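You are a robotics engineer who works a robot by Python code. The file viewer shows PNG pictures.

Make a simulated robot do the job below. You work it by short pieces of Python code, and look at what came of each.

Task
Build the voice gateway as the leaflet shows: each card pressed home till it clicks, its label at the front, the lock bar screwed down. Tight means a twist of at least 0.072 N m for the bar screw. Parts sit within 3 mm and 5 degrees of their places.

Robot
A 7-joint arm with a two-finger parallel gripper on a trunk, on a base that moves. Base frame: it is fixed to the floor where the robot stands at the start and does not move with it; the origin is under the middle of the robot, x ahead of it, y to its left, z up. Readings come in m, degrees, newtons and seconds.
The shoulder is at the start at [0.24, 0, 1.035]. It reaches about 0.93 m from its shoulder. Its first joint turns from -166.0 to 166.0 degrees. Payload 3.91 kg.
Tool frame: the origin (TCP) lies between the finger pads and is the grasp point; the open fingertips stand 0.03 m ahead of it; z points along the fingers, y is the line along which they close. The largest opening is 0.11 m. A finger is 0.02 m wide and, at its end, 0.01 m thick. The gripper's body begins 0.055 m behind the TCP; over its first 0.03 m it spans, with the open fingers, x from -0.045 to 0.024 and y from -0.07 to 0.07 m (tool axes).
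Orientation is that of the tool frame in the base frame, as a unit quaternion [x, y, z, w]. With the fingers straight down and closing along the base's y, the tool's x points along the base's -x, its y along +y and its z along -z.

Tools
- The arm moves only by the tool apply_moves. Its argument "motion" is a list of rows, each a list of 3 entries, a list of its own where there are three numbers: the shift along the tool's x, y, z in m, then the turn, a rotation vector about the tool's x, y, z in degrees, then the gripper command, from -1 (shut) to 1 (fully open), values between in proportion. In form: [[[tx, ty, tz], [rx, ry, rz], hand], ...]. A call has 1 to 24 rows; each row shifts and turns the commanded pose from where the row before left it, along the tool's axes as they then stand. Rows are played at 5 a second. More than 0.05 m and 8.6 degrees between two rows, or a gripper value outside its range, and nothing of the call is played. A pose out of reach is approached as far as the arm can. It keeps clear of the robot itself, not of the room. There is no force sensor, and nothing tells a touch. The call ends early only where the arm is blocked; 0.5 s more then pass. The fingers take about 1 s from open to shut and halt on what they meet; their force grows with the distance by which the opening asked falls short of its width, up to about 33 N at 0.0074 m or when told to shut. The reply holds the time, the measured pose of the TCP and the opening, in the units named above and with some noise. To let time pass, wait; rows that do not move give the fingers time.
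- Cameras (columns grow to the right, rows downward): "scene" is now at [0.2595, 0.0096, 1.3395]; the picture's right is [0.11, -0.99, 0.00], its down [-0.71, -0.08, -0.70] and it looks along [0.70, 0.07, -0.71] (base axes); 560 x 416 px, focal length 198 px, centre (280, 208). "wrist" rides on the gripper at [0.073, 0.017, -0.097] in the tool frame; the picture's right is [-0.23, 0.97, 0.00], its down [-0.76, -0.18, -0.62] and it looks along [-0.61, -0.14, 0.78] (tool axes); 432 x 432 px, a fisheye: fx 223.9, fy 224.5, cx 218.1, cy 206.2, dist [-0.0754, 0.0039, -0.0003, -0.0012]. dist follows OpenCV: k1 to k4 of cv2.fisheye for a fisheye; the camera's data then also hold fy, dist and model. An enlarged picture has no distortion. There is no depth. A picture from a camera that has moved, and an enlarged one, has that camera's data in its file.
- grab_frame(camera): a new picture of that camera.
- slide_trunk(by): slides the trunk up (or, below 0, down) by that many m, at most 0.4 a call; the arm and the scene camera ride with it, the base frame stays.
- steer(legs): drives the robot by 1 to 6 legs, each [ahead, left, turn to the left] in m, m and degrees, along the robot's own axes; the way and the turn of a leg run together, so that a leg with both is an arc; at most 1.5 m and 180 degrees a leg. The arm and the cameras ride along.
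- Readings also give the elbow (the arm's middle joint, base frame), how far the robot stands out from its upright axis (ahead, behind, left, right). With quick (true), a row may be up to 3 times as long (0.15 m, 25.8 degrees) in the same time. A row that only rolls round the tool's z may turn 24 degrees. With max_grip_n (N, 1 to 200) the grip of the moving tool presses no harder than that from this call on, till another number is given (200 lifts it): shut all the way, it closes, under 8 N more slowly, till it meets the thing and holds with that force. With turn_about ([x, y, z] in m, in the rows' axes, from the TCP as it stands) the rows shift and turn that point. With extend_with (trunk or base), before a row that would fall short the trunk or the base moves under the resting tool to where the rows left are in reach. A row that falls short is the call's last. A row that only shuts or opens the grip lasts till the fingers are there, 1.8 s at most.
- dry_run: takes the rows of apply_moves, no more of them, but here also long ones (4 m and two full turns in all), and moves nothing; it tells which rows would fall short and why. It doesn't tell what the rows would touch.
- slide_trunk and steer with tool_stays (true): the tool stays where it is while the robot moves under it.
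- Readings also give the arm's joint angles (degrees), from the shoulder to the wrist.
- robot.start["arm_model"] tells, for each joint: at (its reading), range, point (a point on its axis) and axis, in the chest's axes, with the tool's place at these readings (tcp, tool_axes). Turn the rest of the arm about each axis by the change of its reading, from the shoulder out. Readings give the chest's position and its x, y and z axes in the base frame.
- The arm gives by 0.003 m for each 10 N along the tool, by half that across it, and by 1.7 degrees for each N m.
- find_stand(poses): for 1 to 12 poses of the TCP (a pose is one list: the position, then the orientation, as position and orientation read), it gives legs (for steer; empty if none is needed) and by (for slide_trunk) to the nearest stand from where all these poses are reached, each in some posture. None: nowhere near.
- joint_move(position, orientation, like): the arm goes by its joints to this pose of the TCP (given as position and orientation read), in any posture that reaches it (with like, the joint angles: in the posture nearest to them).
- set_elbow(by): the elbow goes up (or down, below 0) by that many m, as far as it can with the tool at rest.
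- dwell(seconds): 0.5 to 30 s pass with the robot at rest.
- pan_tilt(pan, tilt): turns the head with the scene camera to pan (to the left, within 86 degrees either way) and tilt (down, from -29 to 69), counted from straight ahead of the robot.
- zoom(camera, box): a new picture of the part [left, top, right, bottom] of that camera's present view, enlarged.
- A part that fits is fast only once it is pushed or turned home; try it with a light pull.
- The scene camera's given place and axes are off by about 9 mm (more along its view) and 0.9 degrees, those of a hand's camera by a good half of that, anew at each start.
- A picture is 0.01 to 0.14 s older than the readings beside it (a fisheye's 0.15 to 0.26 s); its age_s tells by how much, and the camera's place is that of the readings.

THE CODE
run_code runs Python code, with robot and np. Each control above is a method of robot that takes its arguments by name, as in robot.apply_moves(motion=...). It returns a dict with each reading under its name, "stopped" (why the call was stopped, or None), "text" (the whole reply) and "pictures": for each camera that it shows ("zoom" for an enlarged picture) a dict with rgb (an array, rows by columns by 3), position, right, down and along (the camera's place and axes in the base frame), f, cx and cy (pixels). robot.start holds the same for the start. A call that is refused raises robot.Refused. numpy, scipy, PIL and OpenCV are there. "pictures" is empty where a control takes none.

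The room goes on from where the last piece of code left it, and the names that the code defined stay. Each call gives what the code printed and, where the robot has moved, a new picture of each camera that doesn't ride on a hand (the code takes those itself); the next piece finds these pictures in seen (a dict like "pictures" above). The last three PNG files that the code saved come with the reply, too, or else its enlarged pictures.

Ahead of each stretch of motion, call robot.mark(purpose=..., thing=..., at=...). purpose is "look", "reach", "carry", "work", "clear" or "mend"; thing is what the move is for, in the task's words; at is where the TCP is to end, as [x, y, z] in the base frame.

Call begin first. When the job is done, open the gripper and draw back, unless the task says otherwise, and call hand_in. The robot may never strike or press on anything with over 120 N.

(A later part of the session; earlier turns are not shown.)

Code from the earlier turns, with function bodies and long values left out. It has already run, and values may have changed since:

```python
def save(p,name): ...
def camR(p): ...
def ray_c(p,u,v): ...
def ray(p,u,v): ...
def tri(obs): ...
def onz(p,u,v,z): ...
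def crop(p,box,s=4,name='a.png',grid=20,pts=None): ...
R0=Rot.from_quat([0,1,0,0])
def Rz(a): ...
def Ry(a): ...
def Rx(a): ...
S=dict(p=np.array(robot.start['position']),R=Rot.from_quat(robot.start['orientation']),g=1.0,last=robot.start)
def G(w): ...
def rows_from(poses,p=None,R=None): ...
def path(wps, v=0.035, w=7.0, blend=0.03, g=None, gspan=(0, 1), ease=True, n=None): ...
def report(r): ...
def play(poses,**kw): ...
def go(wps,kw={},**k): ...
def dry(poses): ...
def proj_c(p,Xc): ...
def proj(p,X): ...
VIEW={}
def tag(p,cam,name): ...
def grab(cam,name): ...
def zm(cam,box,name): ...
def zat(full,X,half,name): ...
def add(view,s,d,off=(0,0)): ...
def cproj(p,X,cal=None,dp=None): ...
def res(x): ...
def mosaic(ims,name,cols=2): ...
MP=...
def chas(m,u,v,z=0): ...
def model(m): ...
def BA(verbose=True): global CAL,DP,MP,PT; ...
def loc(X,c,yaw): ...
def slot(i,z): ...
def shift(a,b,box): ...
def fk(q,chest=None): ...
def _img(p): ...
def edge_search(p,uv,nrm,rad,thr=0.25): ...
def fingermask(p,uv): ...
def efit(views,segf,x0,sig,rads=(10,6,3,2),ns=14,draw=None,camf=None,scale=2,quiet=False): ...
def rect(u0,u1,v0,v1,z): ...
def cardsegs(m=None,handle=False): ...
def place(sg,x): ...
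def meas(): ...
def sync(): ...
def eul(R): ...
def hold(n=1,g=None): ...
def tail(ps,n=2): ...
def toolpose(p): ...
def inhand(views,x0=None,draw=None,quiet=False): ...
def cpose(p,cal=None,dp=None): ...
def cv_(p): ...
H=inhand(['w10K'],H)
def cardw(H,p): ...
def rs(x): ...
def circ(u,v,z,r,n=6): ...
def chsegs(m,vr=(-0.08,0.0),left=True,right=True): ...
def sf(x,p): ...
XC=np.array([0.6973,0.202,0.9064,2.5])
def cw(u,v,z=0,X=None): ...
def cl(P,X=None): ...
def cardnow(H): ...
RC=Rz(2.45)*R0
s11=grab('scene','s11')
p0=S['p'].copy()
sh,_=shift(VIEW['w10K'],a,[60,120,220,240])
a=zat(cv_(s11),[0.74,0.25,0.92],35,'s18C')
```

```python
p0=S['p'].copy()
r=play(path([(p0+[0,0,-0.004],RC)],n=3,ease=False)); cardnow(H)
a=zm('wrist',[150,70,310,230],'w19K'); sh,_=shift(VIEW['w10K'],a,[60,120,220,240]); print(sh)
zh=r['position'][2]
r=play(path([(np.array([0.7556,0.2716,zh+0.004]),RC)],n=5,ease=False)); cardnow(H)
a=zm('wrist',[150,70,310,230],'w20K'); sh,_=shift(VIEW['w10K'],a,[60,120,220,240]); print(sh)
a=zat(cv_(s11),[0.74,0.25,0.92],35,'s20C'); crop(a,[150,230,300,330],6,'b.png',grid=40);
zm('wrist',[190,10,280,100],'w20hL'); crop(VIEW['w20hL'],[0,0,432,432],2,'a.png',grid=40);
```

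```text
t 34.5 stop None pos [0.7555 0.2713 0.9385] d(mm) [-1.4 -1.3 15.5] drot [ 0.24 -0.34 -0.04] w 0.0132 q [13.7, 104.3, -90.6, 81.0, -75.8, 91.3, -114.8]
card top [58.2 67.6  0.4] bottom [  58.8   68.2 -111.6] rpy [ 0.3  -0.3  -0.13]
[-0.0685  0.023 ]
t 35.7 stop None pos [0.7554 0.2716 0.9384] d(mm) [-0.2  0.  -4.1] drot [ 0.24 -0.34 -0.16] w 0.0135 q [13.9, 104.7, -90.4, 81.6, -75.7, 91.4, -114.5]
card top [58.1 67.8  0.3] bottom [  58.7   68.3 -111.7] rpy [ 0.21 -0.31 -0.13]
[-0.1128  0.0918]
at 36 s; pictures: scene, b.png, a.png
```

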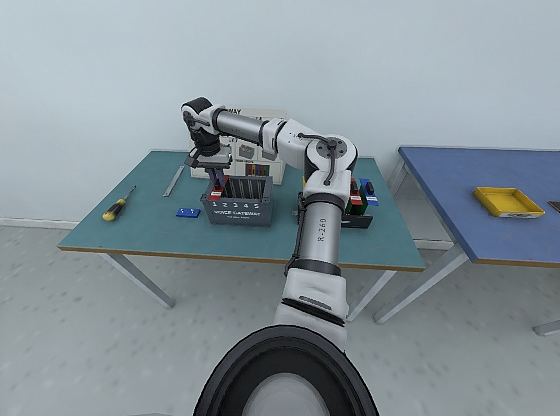

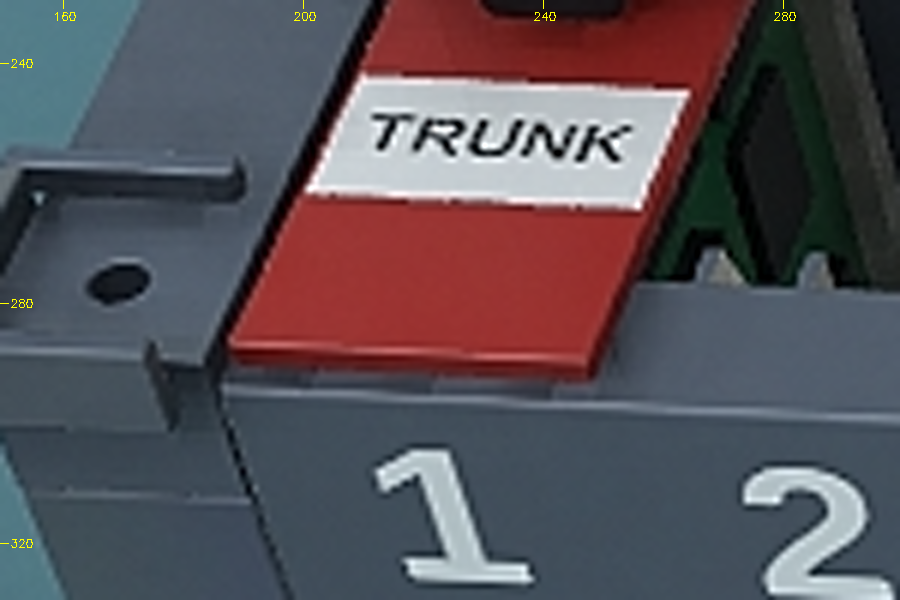

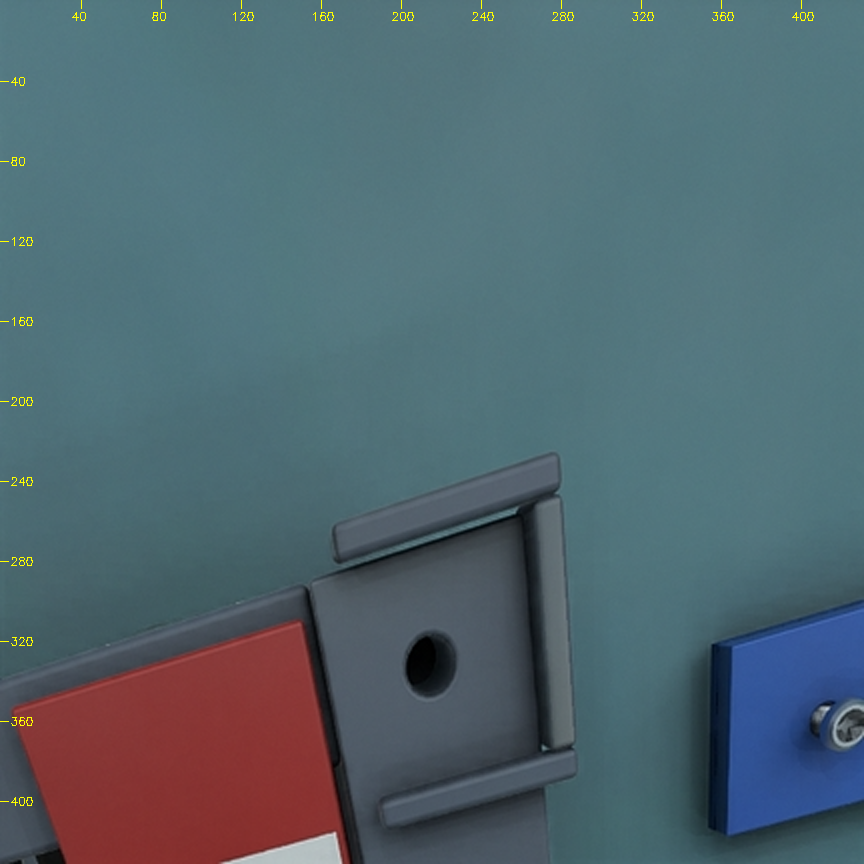

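```python
HOME={1:np.array(r['position'])}
def seq(*parts):
    # parts: (waypoints, kwargs) chained from the commanded pose
    St=dict(S); out=[]
    for wps,k in parts:
        ps=path(wps,**k) if wps else [(S['p'],S['R'],k.get('g',S['g']))]*k.get('n',1)
        out+=ps; S['p'],S['R'],S['g']=ps[-1]
    S.update(St); return out
RK=Rz(2.35)*R0
def graspxy(c): return np.array([MP[c+'x']-0.0008,MP[c+'y']+0.002,0.9385])
def release(name):
    robot.mark(purpose='clear',thing=name,at=[float(S['p'][0]),float(S['p'][1]),0.975])
    z=S['last']['position'][2]
    play([(S['p']*[1,1,0]+[0,0,z+0.0005],S['R'],-1.0),(S['p']*[1,1,0]+[0,0,z+0.0005],S['R'],G(0.026))]+[(S['p']*[1,1,0]+[0,0,z+0.0005],S['R'],G(0.026))])
def reach(c,name):
    tg=graspxy(c); robot.mark(purpose='reach',thing=name,at=[float(v) for v in tg])
    up=lambda p,z: np.array([p[0],p[1],z])
    ps=seq(([(up(S['p'],0.99),None),(up(tg,0.99),RK),(up(tg,0.962),RK)],dict(v=0.032,blend=0.018,g=G(0.03),gspan=(0.3,0.6))),([(tg,RK)],dict(n=5,ease=False)))
    return play(ps)
release('red TRUNK card')
reach('y','yellow CONTROL card')
a=zm('wrist',[150,70,310,230],'y1K')
xy=efit(['y1K'],lambda x,p:place(cardsegs(),x),[MP['yx'],MP['yy'],0.906,1.2,0,2.4],[.003,.003,.002,.3,.3,1],draw='a.png'); print(xy)
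s=grab('scene','sy1'); a=zat(cv_(s),[0.74,0.22,0.9],35,'sy1C'); crop(a,[0,0,560,416],2,'b.png',grid=0);
```

```text
t 36.8 stop None pos [0.753  0.27   0.9406] d(mm) [-2.6 -1.6  1.7] drot [ 0.23  0.   -0.16] w 0.0262 q [13.9, 104.6, -90.4, 81.3, -75.4, 91.8, -114.7]
t 40.9 stop None pos [ 0.7764 -0.0266  0.9391] d(mm) [ 0.3 -0.7  0.6] drot [-0.11 -0.    0.06] w 0.0302 q [50.4, 102.3, -85.9, 93.0, -77.6, 93.5, -138.9]
efit n 67 of 84 med 0.1 sd [0.     0.0001 0.0002 0.2668 0.2512 0.0815]
[ 0.7774 -0.0276  0.9002  1.3272  0.3237  2.7139]
at 41 s; pictures: scene, a.png, b.png
```

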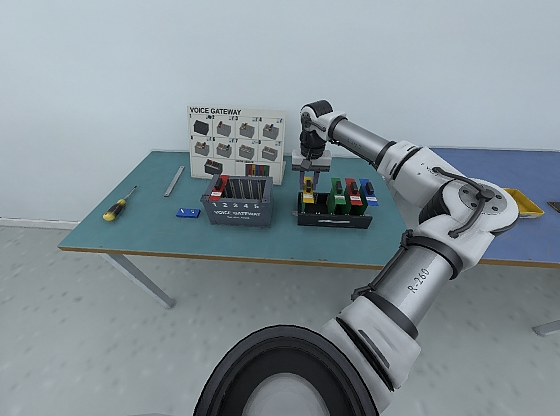

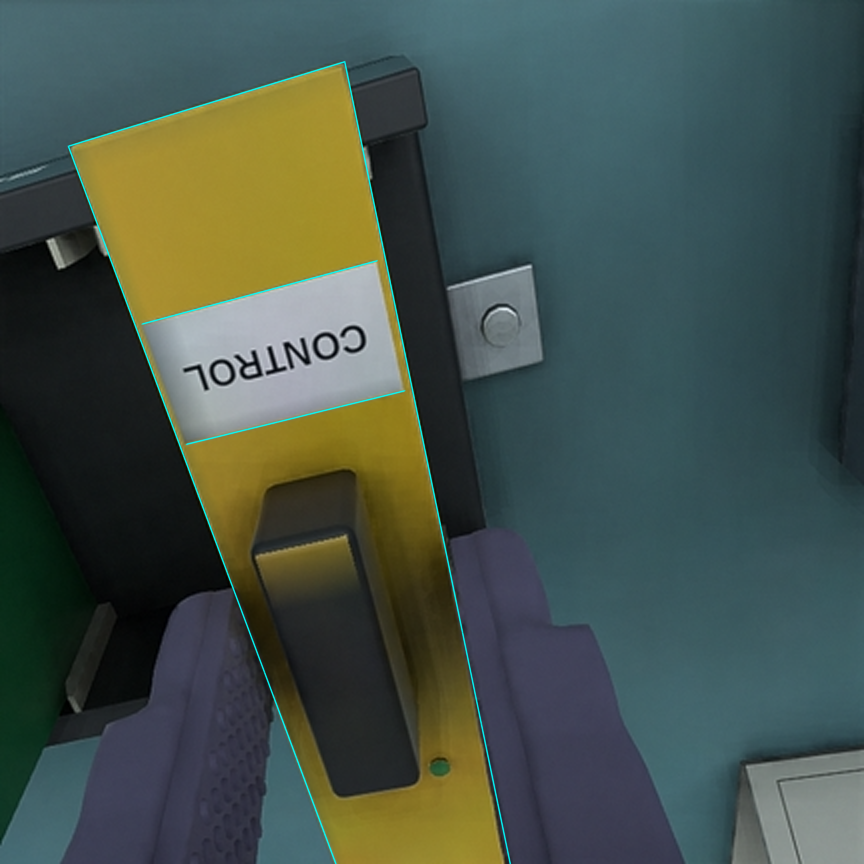

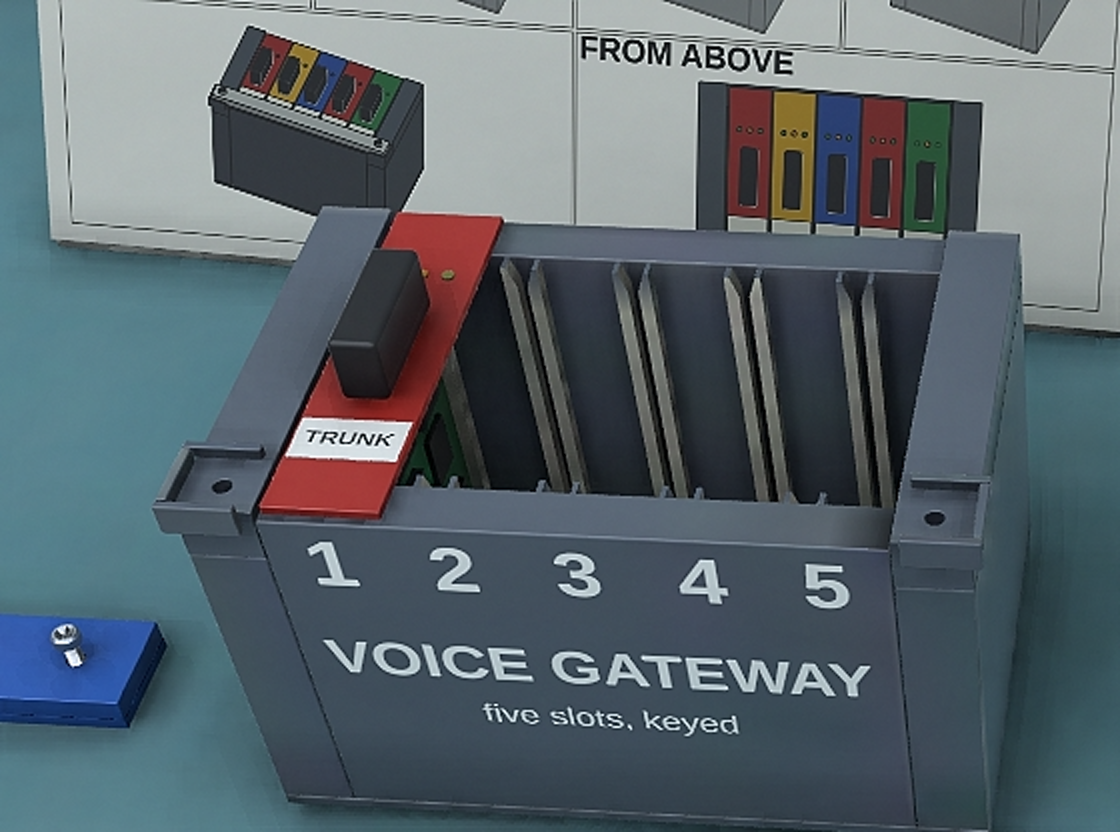

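```python
up=lambda p,z: np.array([p[0],p[1],z])
def fetch(c,i,name):
    global H
    r=play(hold(1,-1.0))
    robot.mark(purpose='carry',thing=name,at=[float(v) for v in slot(i,0.9385)])
    p0=S['p'].copy()
    r=play([(p0+[0,0,z],S['R'],-1.0) for z in (0.002,0.005,0.009,0.014,0.019,0.024,0.029,0.034,0.039,0.045,0.051,0.058)])
    if r['gripper_width']<0.01: print('SLIPPED'); return False
    zm('wrist',[150,70,310,230],c+'2K'); H=inhand([c+'2K'],np.array([0,0.0005,-0.0325,0,0,0]),draw='a.png'); print('in hand',H)
    if abs(H[2]+0.0325)>0.003 or abs(H[4])>1.0: print('CHECK'); return False
    tg=cw(0.0579+0.0003-H[0],(3-i)*0.034-H[1]+0.0003); zt=XC[2]-0.003+0.116-H[2]+0.006
    ps=seq(([(up(S['p'],1.10),RC),(up(tg,1.10),RC),(up(tg,zt+0.018),RC)],dict(v=0.03,blend=0.02)),([(up(tg,zt+0.002),RC)],dict(n=4,ease=False)),([(up(tg,zt),RC)],dict(n=2,ease=False)),(None,dict(n=1)))
    play(ps)
    zm('wrist',[150,70,310,230],c+'3K'); print(shift(VIEW[c+'2K'],VIEW[c+'3K'],[60,120,220,240])); cardnow(H)
    s=grab('scene','s'+c+'3'); a=zat(cv_(s),cw(0.04,(3-i)*0.034,0.02),35,'s'+c+'3C'); crop(a,[120,60,440,360],3,'b.png',grid=0); return True
fetch('y',2,'yellow CONTROL card')
```

```text
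t 41.9 stop None pos [ 0.7763 -0.0264  0.9393] d(mm) [ 0.2 -0.5  0.8] drot [-0.11 -0.    0.06] w 0.0133 q [50.4, 102.3, -85.8, 93.0, -77.6, 93.5, -138.9]
t 44.7 stop None pos [ 0.7748 -0.0288  0.9975] d(mm) [-1.3 -2.9  1. ] drot [-0.11 -0.    0.06] w 0.0133 q [49.8, 106.4, -81.8, 89.5, -73.7, 98.2, -140.3]
efit n 57 of 84 med 0.08 sd [0.     0.0001 0.0002 0.2684 0.4383 0.0946]
in hand [ 0.0013  0.0014 -0.0322  0.0945  0.741   0.0049]
t 49.3 stop None pos [0.7519 0.2363 1.0575] d(mm) [-0.8 -1.1 -0.1] drot [-0.11 -0.   -0.04] w 0.0133 q [17.1, 114.1, -84.7, 77.1, -67.5, 100.1, -119.3]
(array([-0.0275,  0.0343], dtype=float32), 0.9896304991991989)
card top [ 57.4  33.1 118.9] bottom [56.  32.9  6.9] rpy [-0.12  0.68 -0.14]
at 49 s; pictures: scene, a.png, b.png
```

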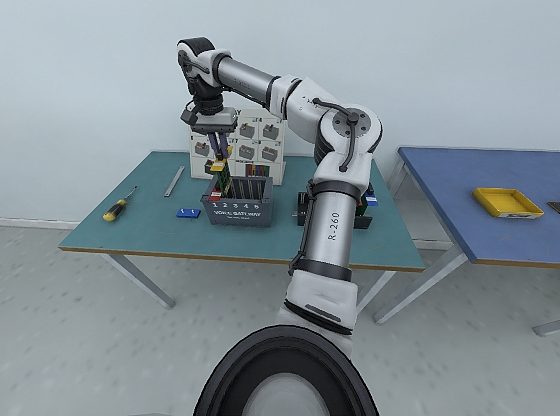

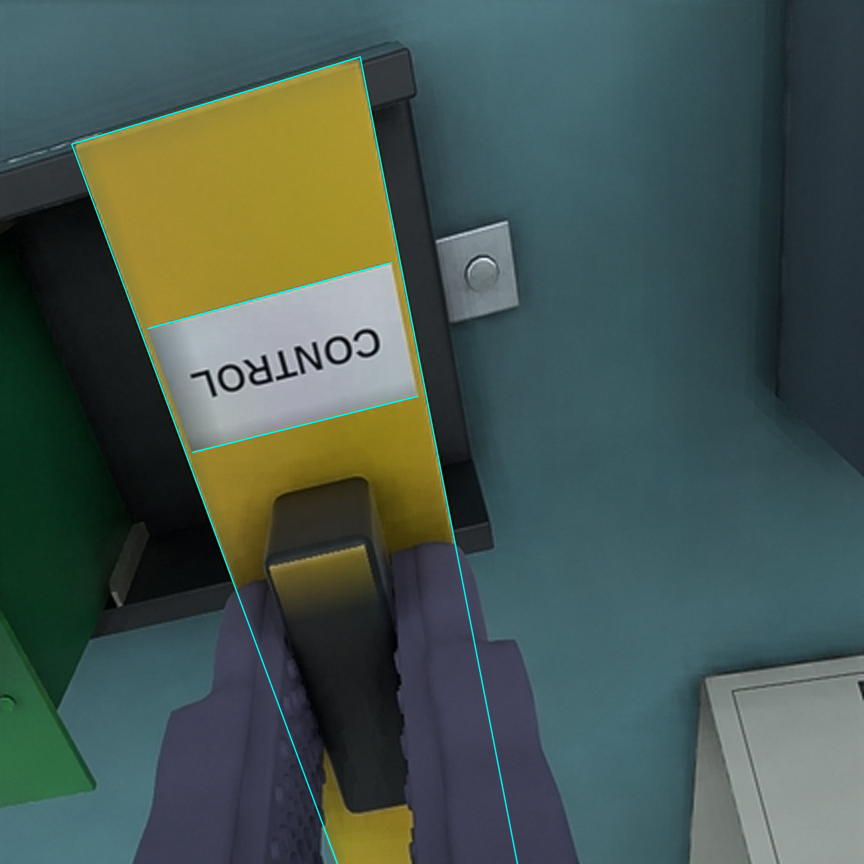

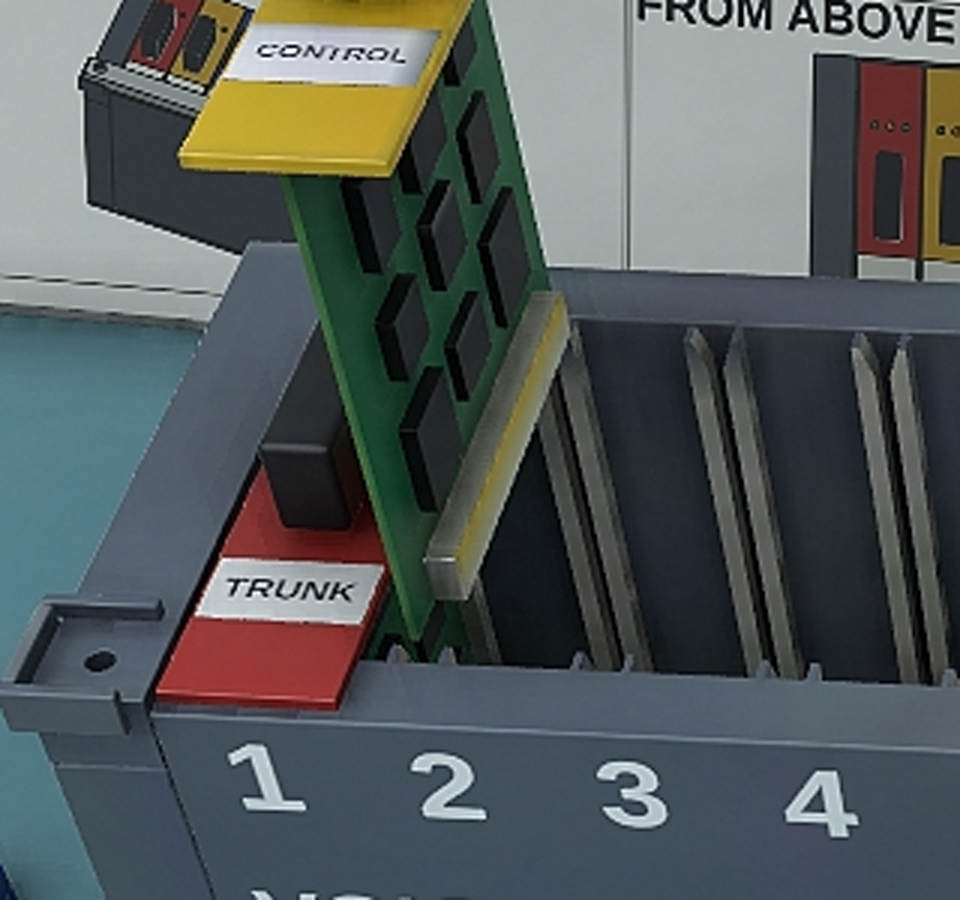

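```python
def enter(c,i,name,du,dv):
    robot.mark(purpose='work',thing=name+' into slot %d'%i,at=[float(v) for v in slot(i,0.9385)])
    p0=S['p']+[du,dv,0]
    r=play([(p0+[0,0,z],RC,-1.0) for z in (-0.001,-0.003,-0.005,-0.007,-0.009,-0.012)]); cardnow(H)
    a=zm('wrist',[150,70,310,230],c+'4K'); sh,_=shift(VIEW[c+'2K'],a,[60,120,220,240]); print(sh)
    return r['position'][2]-S['p'][2]<0.002 and np.linalg.norm(sh)<1.5
def slide(c,i):
    tg=cw(0.0579+0.0008-H[0],(3-i)*0.034-0.0007+0.0004); zh=XC[2]+0.0004-H[2]
    r=play(seq(([(up(tg,S['p'][2]-0.02),RC),(up(tg,zh+0.03),RC)],dict(n=14,ease=False,blend=0)))); cardnow(H)
    return r['position'][2]-S['p'][2]<0.004
def press(c,i):
    zh=XC[2]+0.0004-H[2]; p0=S['p'].copy()
    r=play(seq(([(up(p0,zh+0.018),RC)],dict(n=3,ease=False)),([(up(p0+[0.0006,0.0004,0],zh-0.012),RC)],dict(n=12,ease=False)))); c_,Q=cardnow(H)
    a=zm('wrist',[150,70,310,230],c+'5K'); sh,_=shift(VIEW[c+'2K'],a,[60,120,220,240]); print(sh)
    return abs(cl(c_)[2])<0.0015
def pull(c,i):
    pm=np.array(S['last']['position']); HOME[i]=pm
    r=play(path([(pm+[0.0003,0.0003,0.004],RC)],n=4,ease=False)); print('rose',r['position'][2]-pm[2])
    s=grab('scene','s'+c+'6'); a=zat(cv_(s),cw(0.04,(3-i)*0.034,0.0),35,'s'+c+'6C'); crop(a,[120,60,440,360],3,'b.png',grid=0)
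if enter('y',2,'yellow CONTROL card',0.0008,0.001):
    if slide('y',2):
        if press('y',2): pull('y',2)
```

```text
t 50.9 stop None pos [0.7518 0.2362 1.0463] d(mm) [-1.7 -2.2  0.7] drot [-0.11 -0.   -0.04] w 0.0133 q [17.3, 113.3, -85.2, 78.0, -68.1, 99.2, -118.9]
card top [ 57.2  33.1 107.7] bottom [55.9 32.9 -4.3] rpy [-0.11  0.7  -0.12]
[-0.0093  0.0565]
t 54.1 stop None pos [0.7518 0.2374 0.975 ] d(mm) [-1.4 -0.8  6. ] drot [ 0.12 -0.46 -0.16] w 0.0133 q [18.9, 108.1, -88.7, 84.4, -72.5, 92.8, -116.1]
card top [57.5 34.4 36.4] bottom [ 57.   34.5 -75.6] rpy [ 0.09  0.26 -0.1 ]
at 54 s; pictures: scene, 174_zoom.png
```

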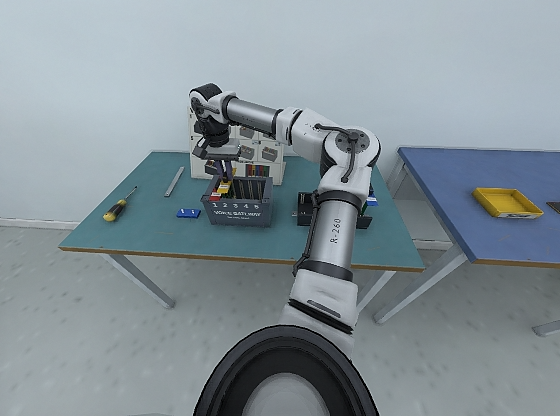

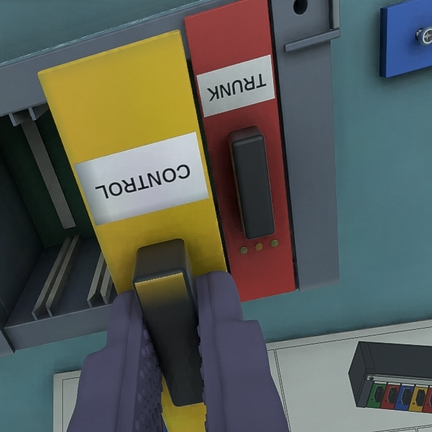

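```python
def press(c,i):
    zh=XC[2]+0.0004-H[2]; p0=S['p'].copy()
    r=play(seq(([(up(p0,zh+0.003),RC)],dict(n=7,ease=False)),([(up(p0+[0.0004,0.0003,0],zh-0.012),RC)],dict(n=6,ease=False)))); c_,Q=cardnow(H)
    a=zm('wrist',[150,70,310,230],c+'5K'); sh,_=shift(VIEW[c+'2K'],a,[60,120,220,240]); print(sh)
    return abs(cl(c_)[2])<0.0015 and r['position'][2]-S['p'][2]>0.01
if press('y',2): pull('y',2)
```

```text
t 56.8 stop None pos [0.7511 0.2373 0.9387] d(mm) [-2.5 -1.2 11.7] drot [ 0.23 -0.22 -0.27] w 0.0133 q [19.1, 105.3, -90.8, 86.0, -74.6, 90.1, -115.6]
card top [56.7 34.4  0.1] bottom [  55.8   35.1 -111.9] rpy [ 0.33  0.48 -0.16]
[-0.5013 -0.1119]
t 57.8 stop None pos [0.7511 0.2375 0.9387] d(mm) [-0.3 -0.1 -4. ] drot [ 0.12 -0.11 -0.04] w 0.0133 q [19.3, 105.6, -90.6, 86.4, -74.5, 90.1, -115.3]
rose 0.0
at 58 s; pictures: scene, b.png
```

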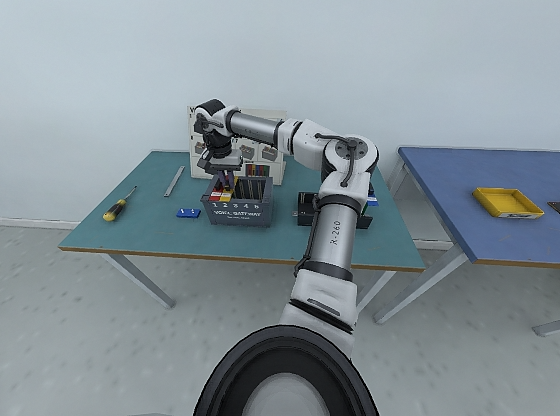

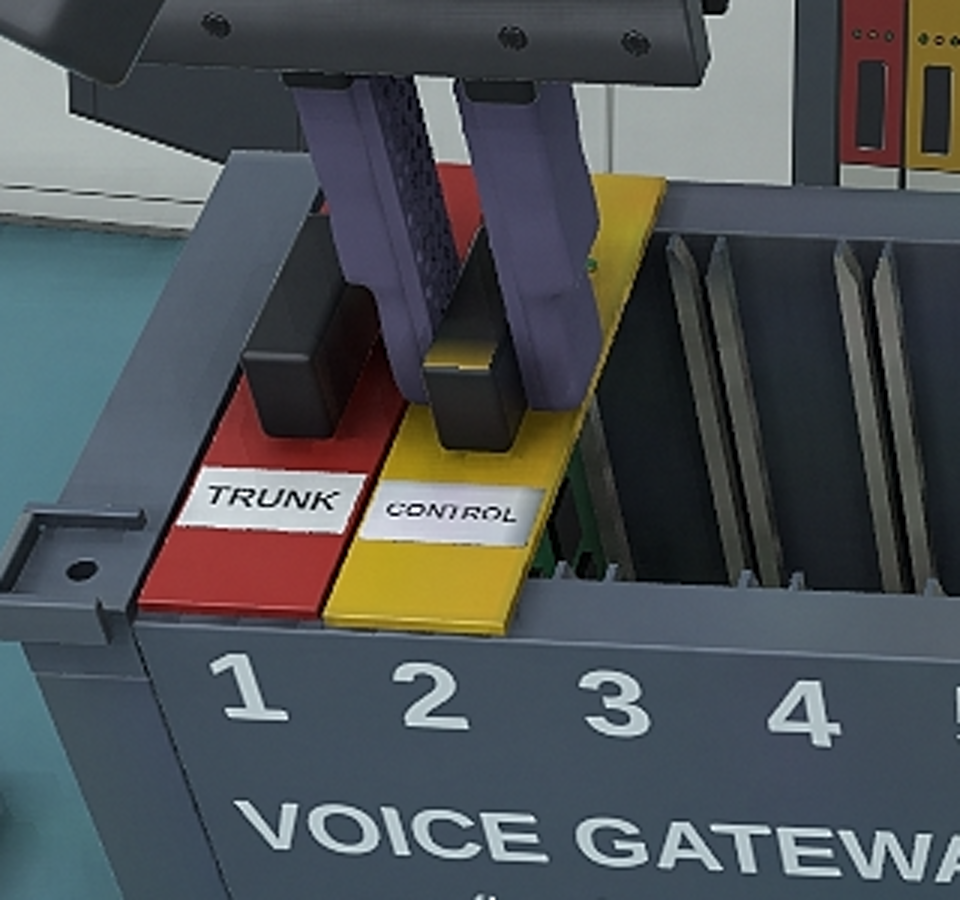

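```python
tg=graspxy('b')
print(robot.dry_run(motion=rows_from([(up(S['p'],0.99),RK,0),(up(tg,0.99),RK,0),(tg,RK,0),(up(tg,1.10),RK,0)]))['text'])
release('yellow CONTROL card')
def reach(c,name):
    tg=graspxy(c); robot.mark(purpose='reach',thing=name,at=[float(v) for v in tg])
    ps=seq(([(up(S['p'],0.99),None),(up(tg,0.99),RK),(up(tg,0.962),RK)],dict(v=0.038,blend=0.018,g=G(0.03),gspan=(0.3,0.6))),([(tg,RK)],dict(n=5,ease=False)),(None,dict(n=1)))
    r=play(ps); zm('wrist',[150,70,310,230],c+'1K')
    x=efit([c+'1K'],lambda x,p:place(cardsegs(),x),[MP[c+'x'],MP[c+'y'],0.906,1.2,0,2.4],[.003,.003,.002,.3,.3,1],draw='a.png'); print(x,'upright centre - TCP',(x[:2]+[0,0.002]-r['position'][:2])*1000)
reach('b','blue AGENTS card')
```

```text
every row is in reach
t 58.7 stop None pos [0.7507 0.2356 0.9388] d(mm) [-0.7 -2.  -0.4] drot [ 0.12 -0.23 -0.27] w 0.0262 q [19.5, 105.5, -90.7, 86.7, -74.6, 90.0, -115.2]
t 63.3 stop None pos [ 0.7857 -0.2283  0.9389] d(mm) [ 0.4 -2.6  0.4] drot [-0.23 -0.12  0.17] w 0.0305 q [62.8, 101.4, -87.3, 78.7, -79.5, 94.7, -165.8]
efit n 67 of 84 med 0.08 sd [0.     0.0001 0.0002 0.2671 0.245  0.0756]
[ 0.7865 -0.2275  0.9025  1.1934  0.1187  2.5694] upright centre - TCP [0.7882 2.7501]
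at 63 s; pictures: scene, a.png
```

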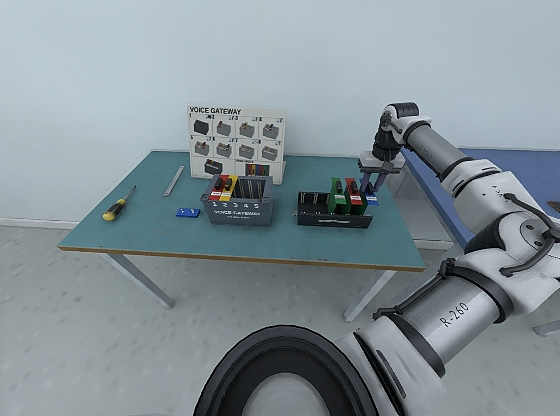

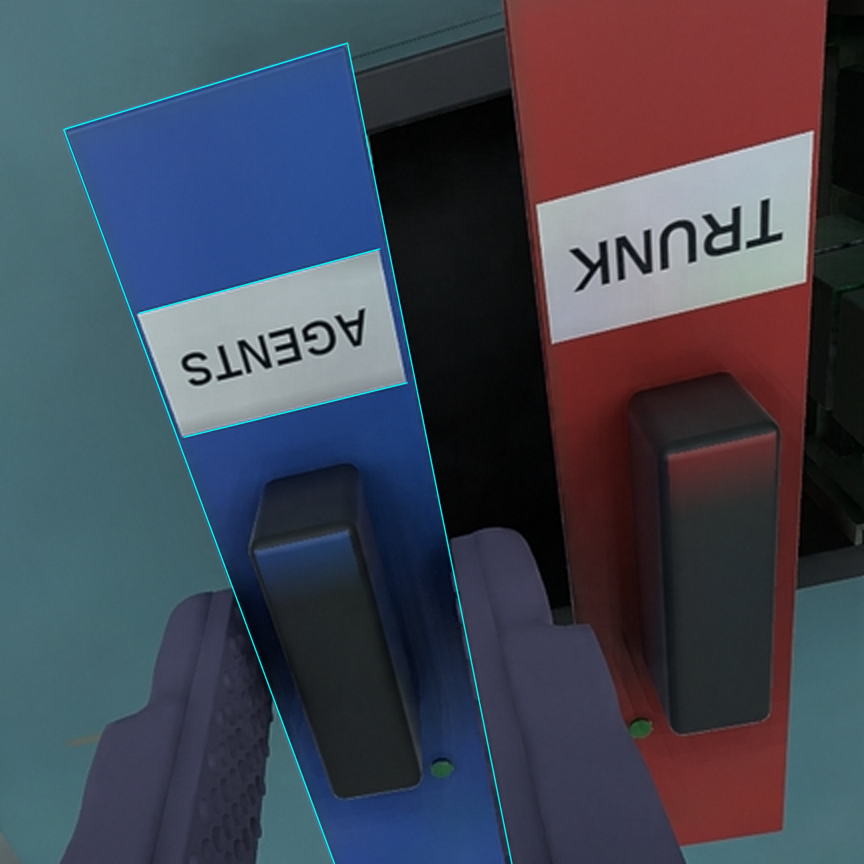

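```python
def fetch(c,i,name,dxy=(0,0)):
    global H
    q=S['p']+[dxy[0],dxy[1],0]
    r=play([(q,S['R'],S['g'])]*(1 if any(dxy) else 0)+[(q,S['R'],-1.0)])
    robot.mark(purpose='carry',thing=name,at=[float(v) for v in slot(i,0.9385)])
    p0=S['p'].copy()
    r=play([(p0+[0,0,z],S['R'],-1.0) for z in (0.002,0.005,0.009,0.014,0.019,0.024,0.029,0.034,0.039,0.045,0.051,0.058)])
    if r['gripper_width']<0.01: print('SLIPPED'); return False
    zm('wrist',[150,70,310,230],c+'2K'); H=inhand([c+'2K'],np.array([0,0.0007,-0.0325,0,0,0]),draw='a.png'); print('in hand',H)
    if abs(H[2]+0.0325)>0.003 or abs(H[4])>1.2: print('CHECK'); return False
    tg=cw(0.0579+0.0011-H[0],(3-i)*0.034-0.0007+0.0012); zt=XC[2]-0.003+0.116-H[2]+0.006
    ps=seq(([(up(S['p'],1.10),RC),(up(tg,1.10),RC),(up(tg,zt+0.018),RC)],dict(v=0.034,blend=0.02)),([(up(tg,zt+0.002),RC)],dict(n=4,ease=False)),([(up(tg,zt),RC)],dict(n=2,ease=False)),(None,dict(n=1)))
    play(ps)
    zm('wrist',[150,70,310,230],c+'3K'); print(shift(VIEW[c+'2K'],VIEW[c+'3K'],[60,120,220,240])); cardnow(H)
    s=grab('scene','s'+c+'3'); a=zat(cv_(s),cw(0.04,(3-i)*0.034,0.02),35,'s'+c+'3C'); crop(a,[120,60,440,360],3,'b.png',grid=0); return True
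fetch('b',3,'blue AGENTS card',(0,0.0012))
```

```text
t 64.1 stop None pos [ 0.7863 -0.2265  0.9388] d(mm) [ 1.  -2.   0.3] drot [-0.11 -0.12  0.17] w 0.0136 q [62.7, 101.4, -87.3, 79.0, -79.4, 94.7, -165.5]
t 66.9 stop None pos [ 0.7854 -0.2247  0.9977] d(mm) [ 0.1 -0.2  1.2] drot [-0.23 -0.12  0.17] w 0.0134 q [61.7, 105.7, -84.1, 75.3, -76.3, 99.4, -166.9]
efit n 57 of 84 med 0.06 sd [0.     0.0001 0.0003 0.2704 0.4362 0.0915]
in hand [-0.0003  0.0005 -0.0326  0.0064  0.5595 -0.0094]
t 72.2 stop None pos [0.7563 0.2029 1.0581] d(mm) [-0.3 -2.2  0.1] drot [-0.11 -0.12  0.07] w 0.0134 q [21.6, 113.7, -83.2, 79.2, -67.8, 100.6, -121.4]
(array([0.1434, 0.1365], dtype=float32), 0.9094076362579001)
card top [ 58.8  -1.2 119. ] bottom [58.  -1.6  7.1] rpy [-0.19  0.36  0.18]
at 72 s; pictures: scene, a.png, b.png
```

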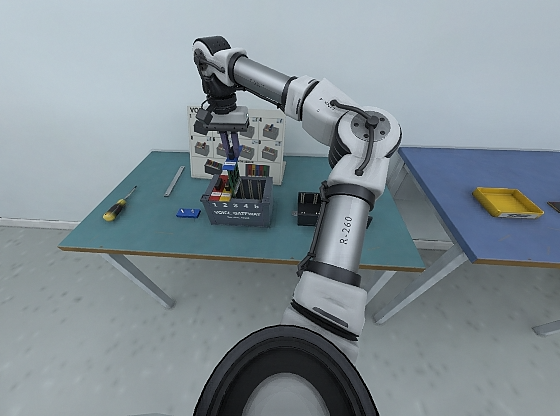

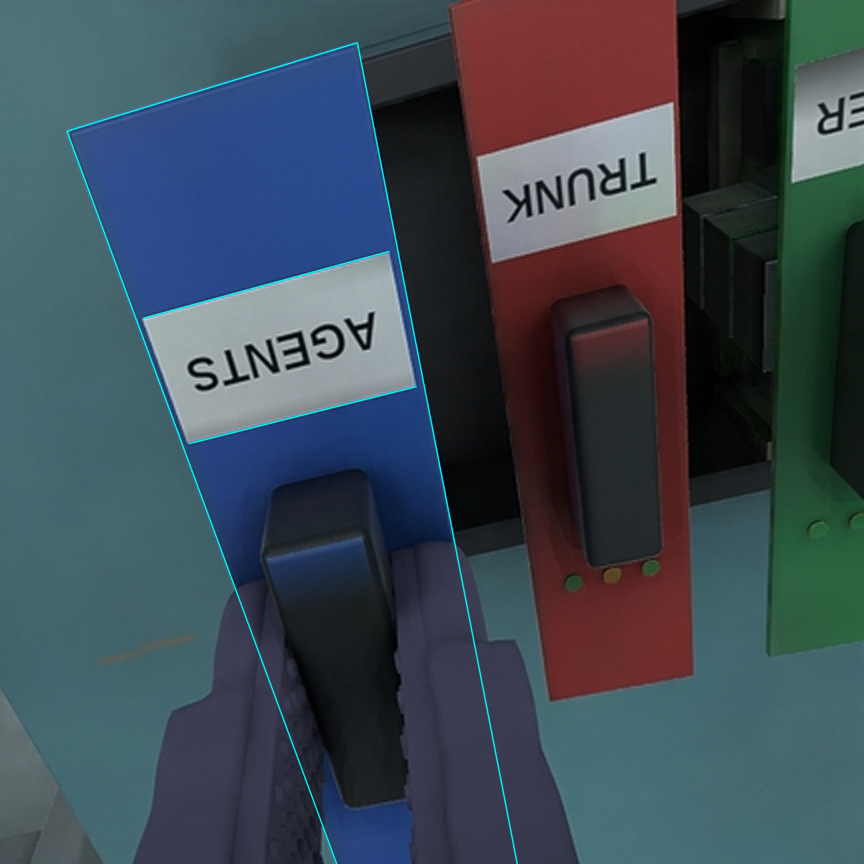

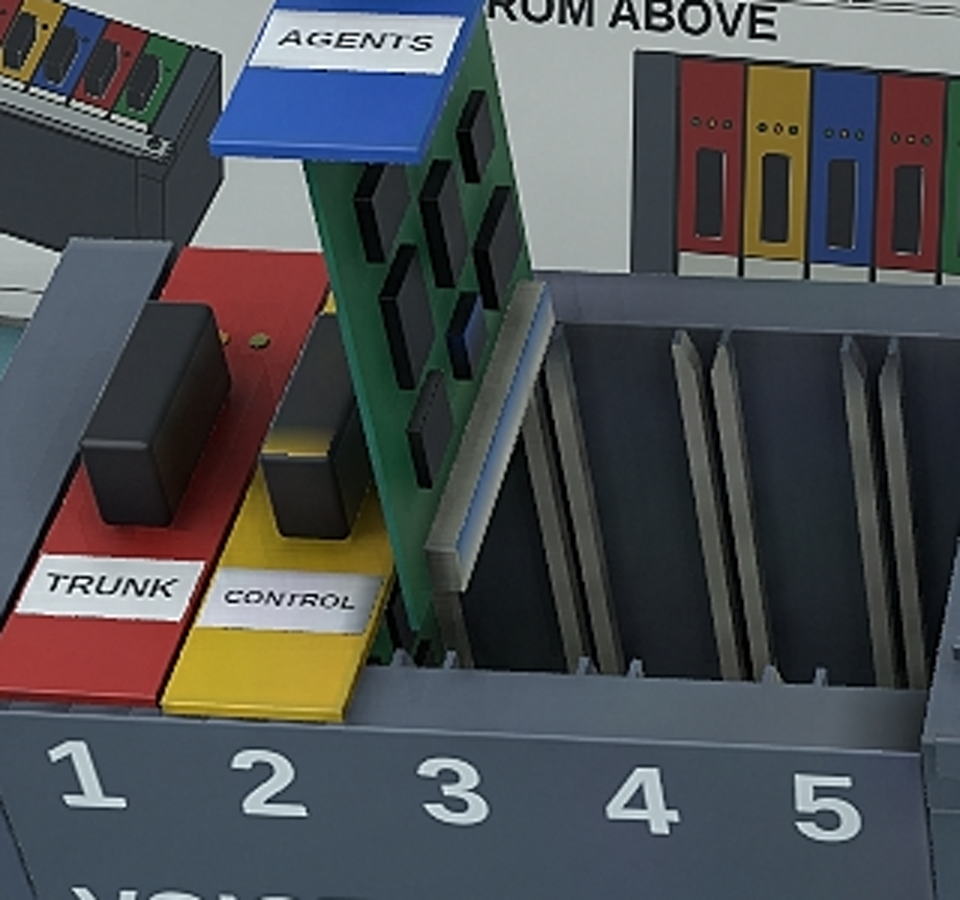

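```python
def home(c,i):
    tg=cw(0.0579+0.0016-H[0],(3-i)*0.034-0.0007+0.0006); zh=XC[2]+0.0004-H[2]
    r=play(seq(([(up(tg,S['p'][2]-0.02),RC),(up(tg,zh+0.003),RC)],dict(n=18,ease=False,blend=0)),([(up(tg+[0.0004,0.0003,0],zh-0.012),RC)],dict(n=6,ease=False)))); c_,Q=cardnow(H)
    a=zm('wrist',[150,70,310,230],c+'5K'); sh,_=shift(VIEW[c+'2K'],a,[60,120,220,240]); print(sh)
    return abs(cl(c_)[2])<0.0015 and r['position'][2]-S['p'][2]>0.01
if enter('b',3,'blue AGENTS card',0.0,0.0008):
    if home('b',3): pull('b',3)
```

```text
t 73.8 stop None pos [0.7561 0.2025 1.0455] d(mm) [-0.5 -3.4 -0.5] drot [-0.23 -0.12  0.07] w 0.0134 q [22.1, 112.8, -83.7, 80.7, -68.4, 99.4, -120.8]
card top [ 58.5  -1.7 106.4] bottom [57.7 -2.1 -5.5] rpy [-0.22  0.4  -0.01]
[0.162  0.1464]
t 78.8 stop None pos [0.7561 0.2029 0.9374] d(mm) [-1.4 -1.9 10. ] drot [ 0.35 -0.22  0.07] w 0.0134 q [23.9, 104.8, -89.6, 88.5, -75.2, 90.5, -117.8]
card top [58.6 -1.  -1.6] bottom [  57.9   -0.5 -113.6] rpy [0.26 0.34 0.17]
[-0.0514  0.1672]
at 79 s; pictures: scene, 202_zoom.png, 205_zoom.png
```

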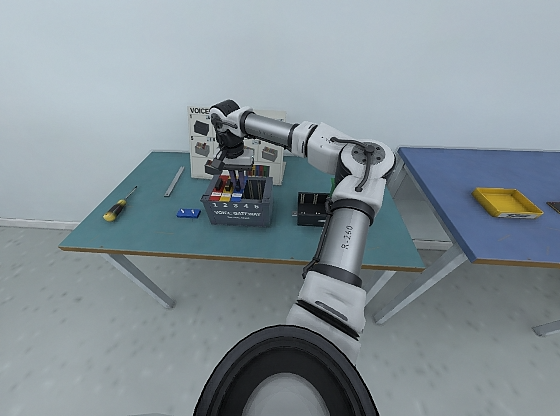

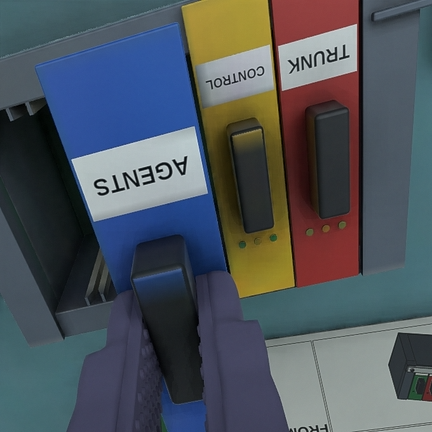

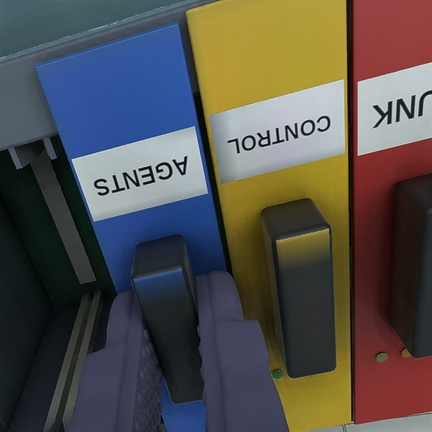

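```python
pull('b',3)
w=grab('wrist','b6'); a=zm('wrist',[165,45,305,185],'b6K'); crop(a,[0,0,432,432],2,'a.png',grid=0);
```

```text
t 79.8 stop None pos [0.7561 0.2029 0.9374] d(mm) [-0.3 -0.3 -4. ] drot [ 0.35 -0.22  0.07] w 0.0134 q [24.1, 105.0, -89.4, 88.8, -75.0, 90.5, -117.7]
rose 0.0
at 80 s; pictures: scene, b.png, a.png
```

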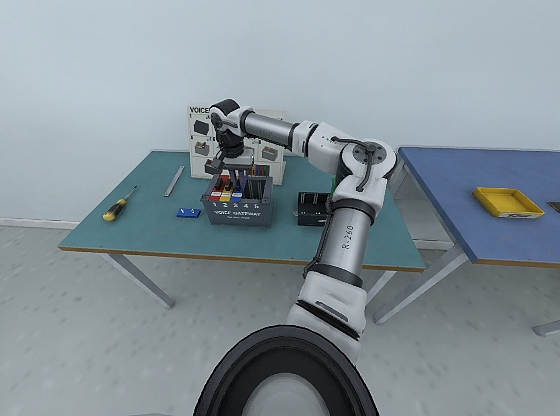

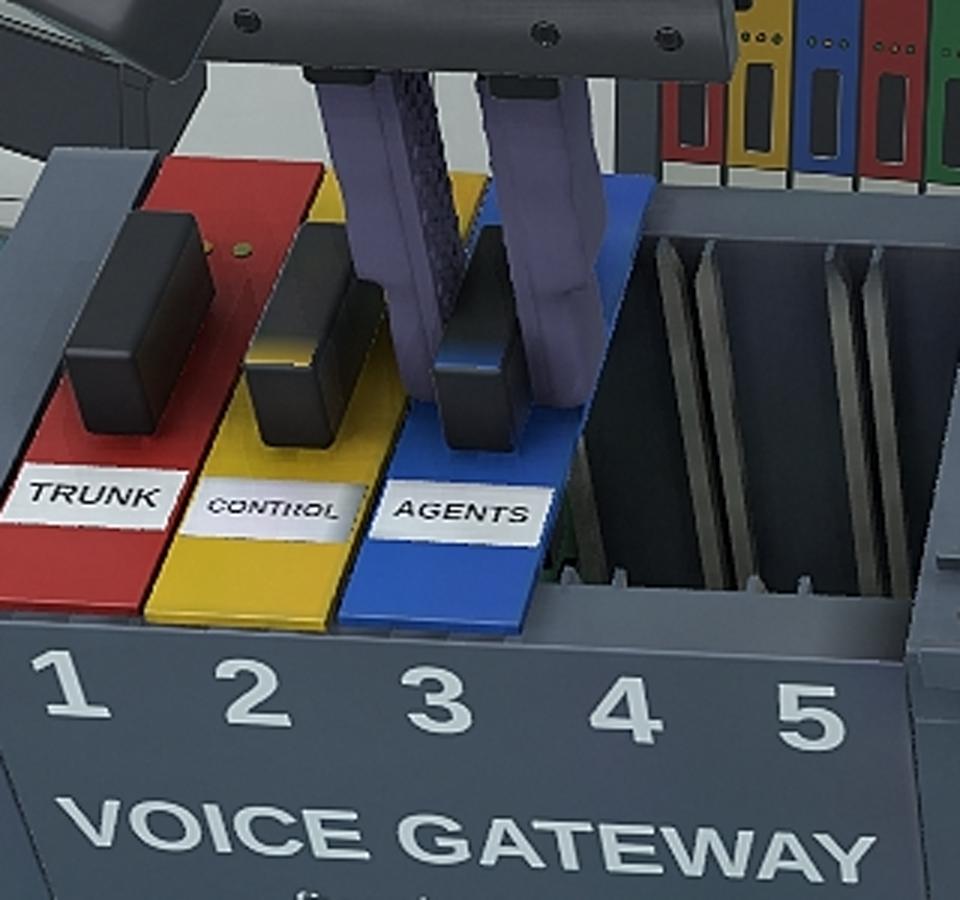

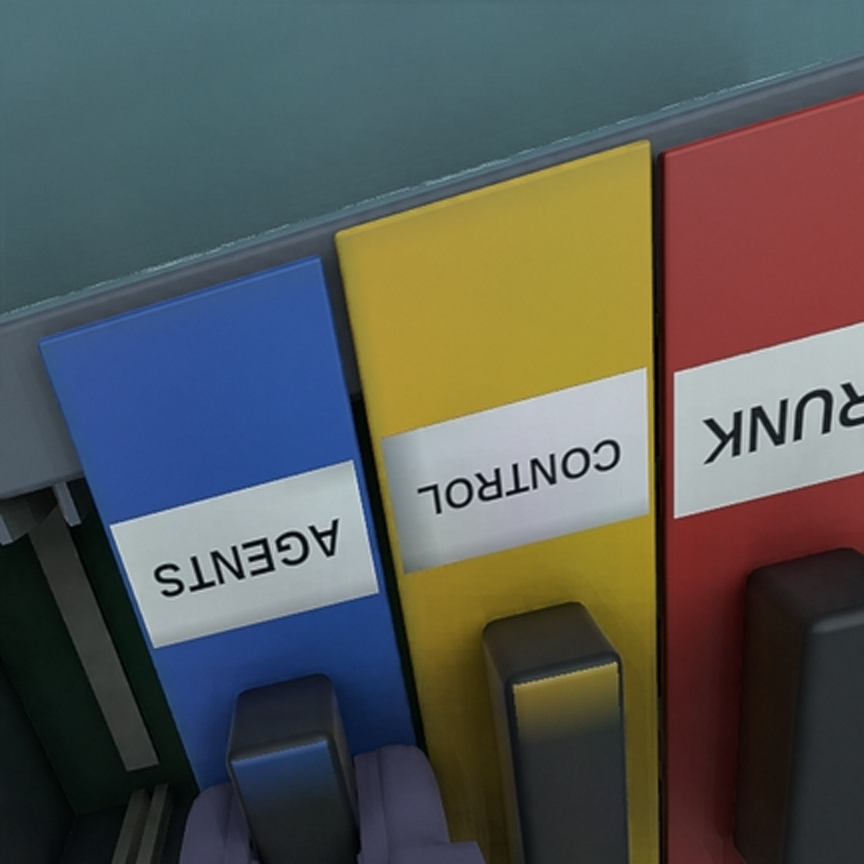

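```python
def graspxy(c): return np.array([MP[c+'x']-0.0004,MP[c+'y']+0.0027,0.9385])
release('blue AGENTS card')
reach('q','second red TRUNK card')
```

```text
t 80.7 stop None pos [0.7564 0.2006 0.9383] d(mm) [ 0.  -2.6  0.4] drot [ 0.   -0.11 -0.04] w 0.0264 q [24.1, 105.0, -89.6, 88.8, -75.2, 90.7, -117.7]
t 84.8 stop None pos [ 0.7842 -0.1771  0.9377] d(mm) [ 0.8 -2.  -0.8] drot [-0.12  0.11  0.17] w 0.0304 q [60.8, 100.8, -86.0, 84.0, -79.7, 95.2, -158.6]
efit n 64 of 84 med 0.06 sd [0.     0.0001 0.0002 0.2692 0.2479 0.0785]
[ 0.7835 -0.1777  0.9017  1.2156  0.1493  2.592 ] upright centre - TCP [-0.6967  1.4146]
at 85 s; pictures: scene, a.png
```

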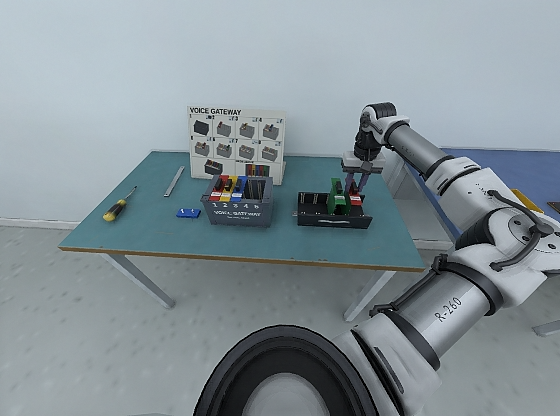

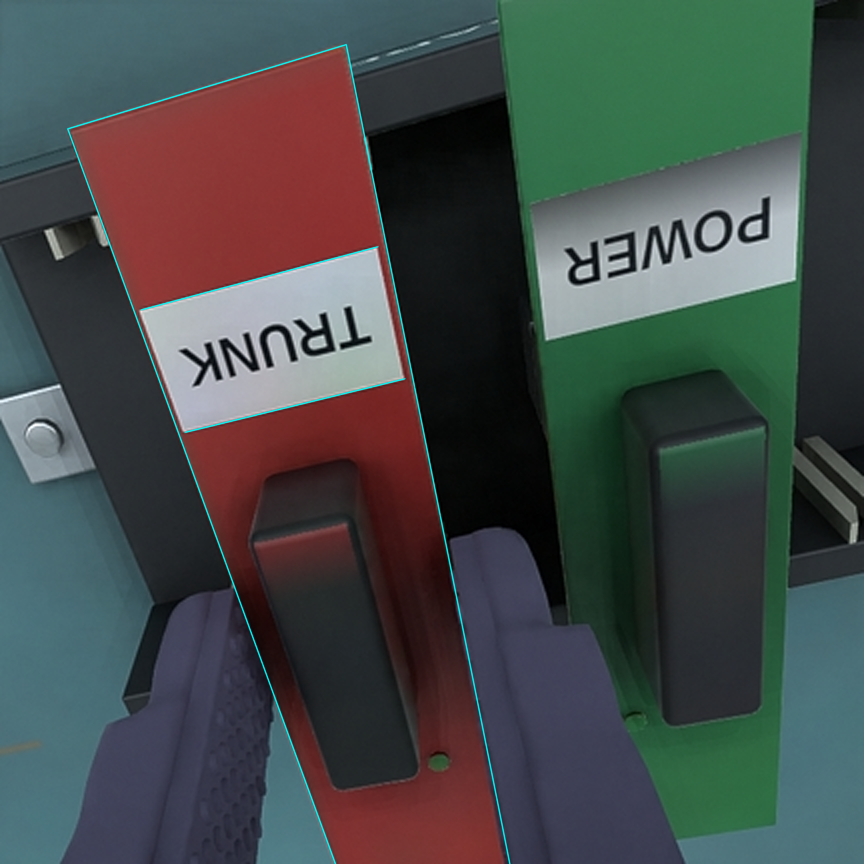

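```python
fetch('q',4,'second red TRUNK card')
```

```text
t 85.6 stop None pos [ 0.7841 -0.1766  0.9379] d(mm) [ 0.7 -1.5 -0.6] drot [-0.    0.11  0.17] w 0.0131 q [60.8, 100.7, -86.0, 84.0, -79.7, 95.2, -158.6]
t 88.4 stop None pos [ 0.7833 -0.1779  0.9971] d(mm) [-0.1 -2.8  0.6] drot [-0.12  0.23  0.17] w 0.013 q [59.9, 105.0, -82.5, 80.6, -76.3, 99.8, -159.8]
efit n 56 of 84 med 0.05 sd [0.     0.0001 0.0003 0.2731 0.4427 0.0921]
in hand [ 0.0001  0.0023 -0.0319 -0.0032 -0.1749 -0.1222]
t 93.1 stop None pos [0.7583 0.1684 1.0565] d(mm) [ 0.7 -2.7 -0.8] drot [-0.12  0.11  0.07] w 0.013 q [26.7, 114.5, -83.3, 81.9, -66.4, 99.6, -124.0]
(array([-0.007 ,  0.0668], dtype=float32), 0.9931064388401688)
card top [ 59.6 -34.1 118.2] bottom [ 59.7 -34.5   6.2] rpy [-0.2  -0.09  0.01]
at 93 s; pictures: scene, a.png, b.png
```

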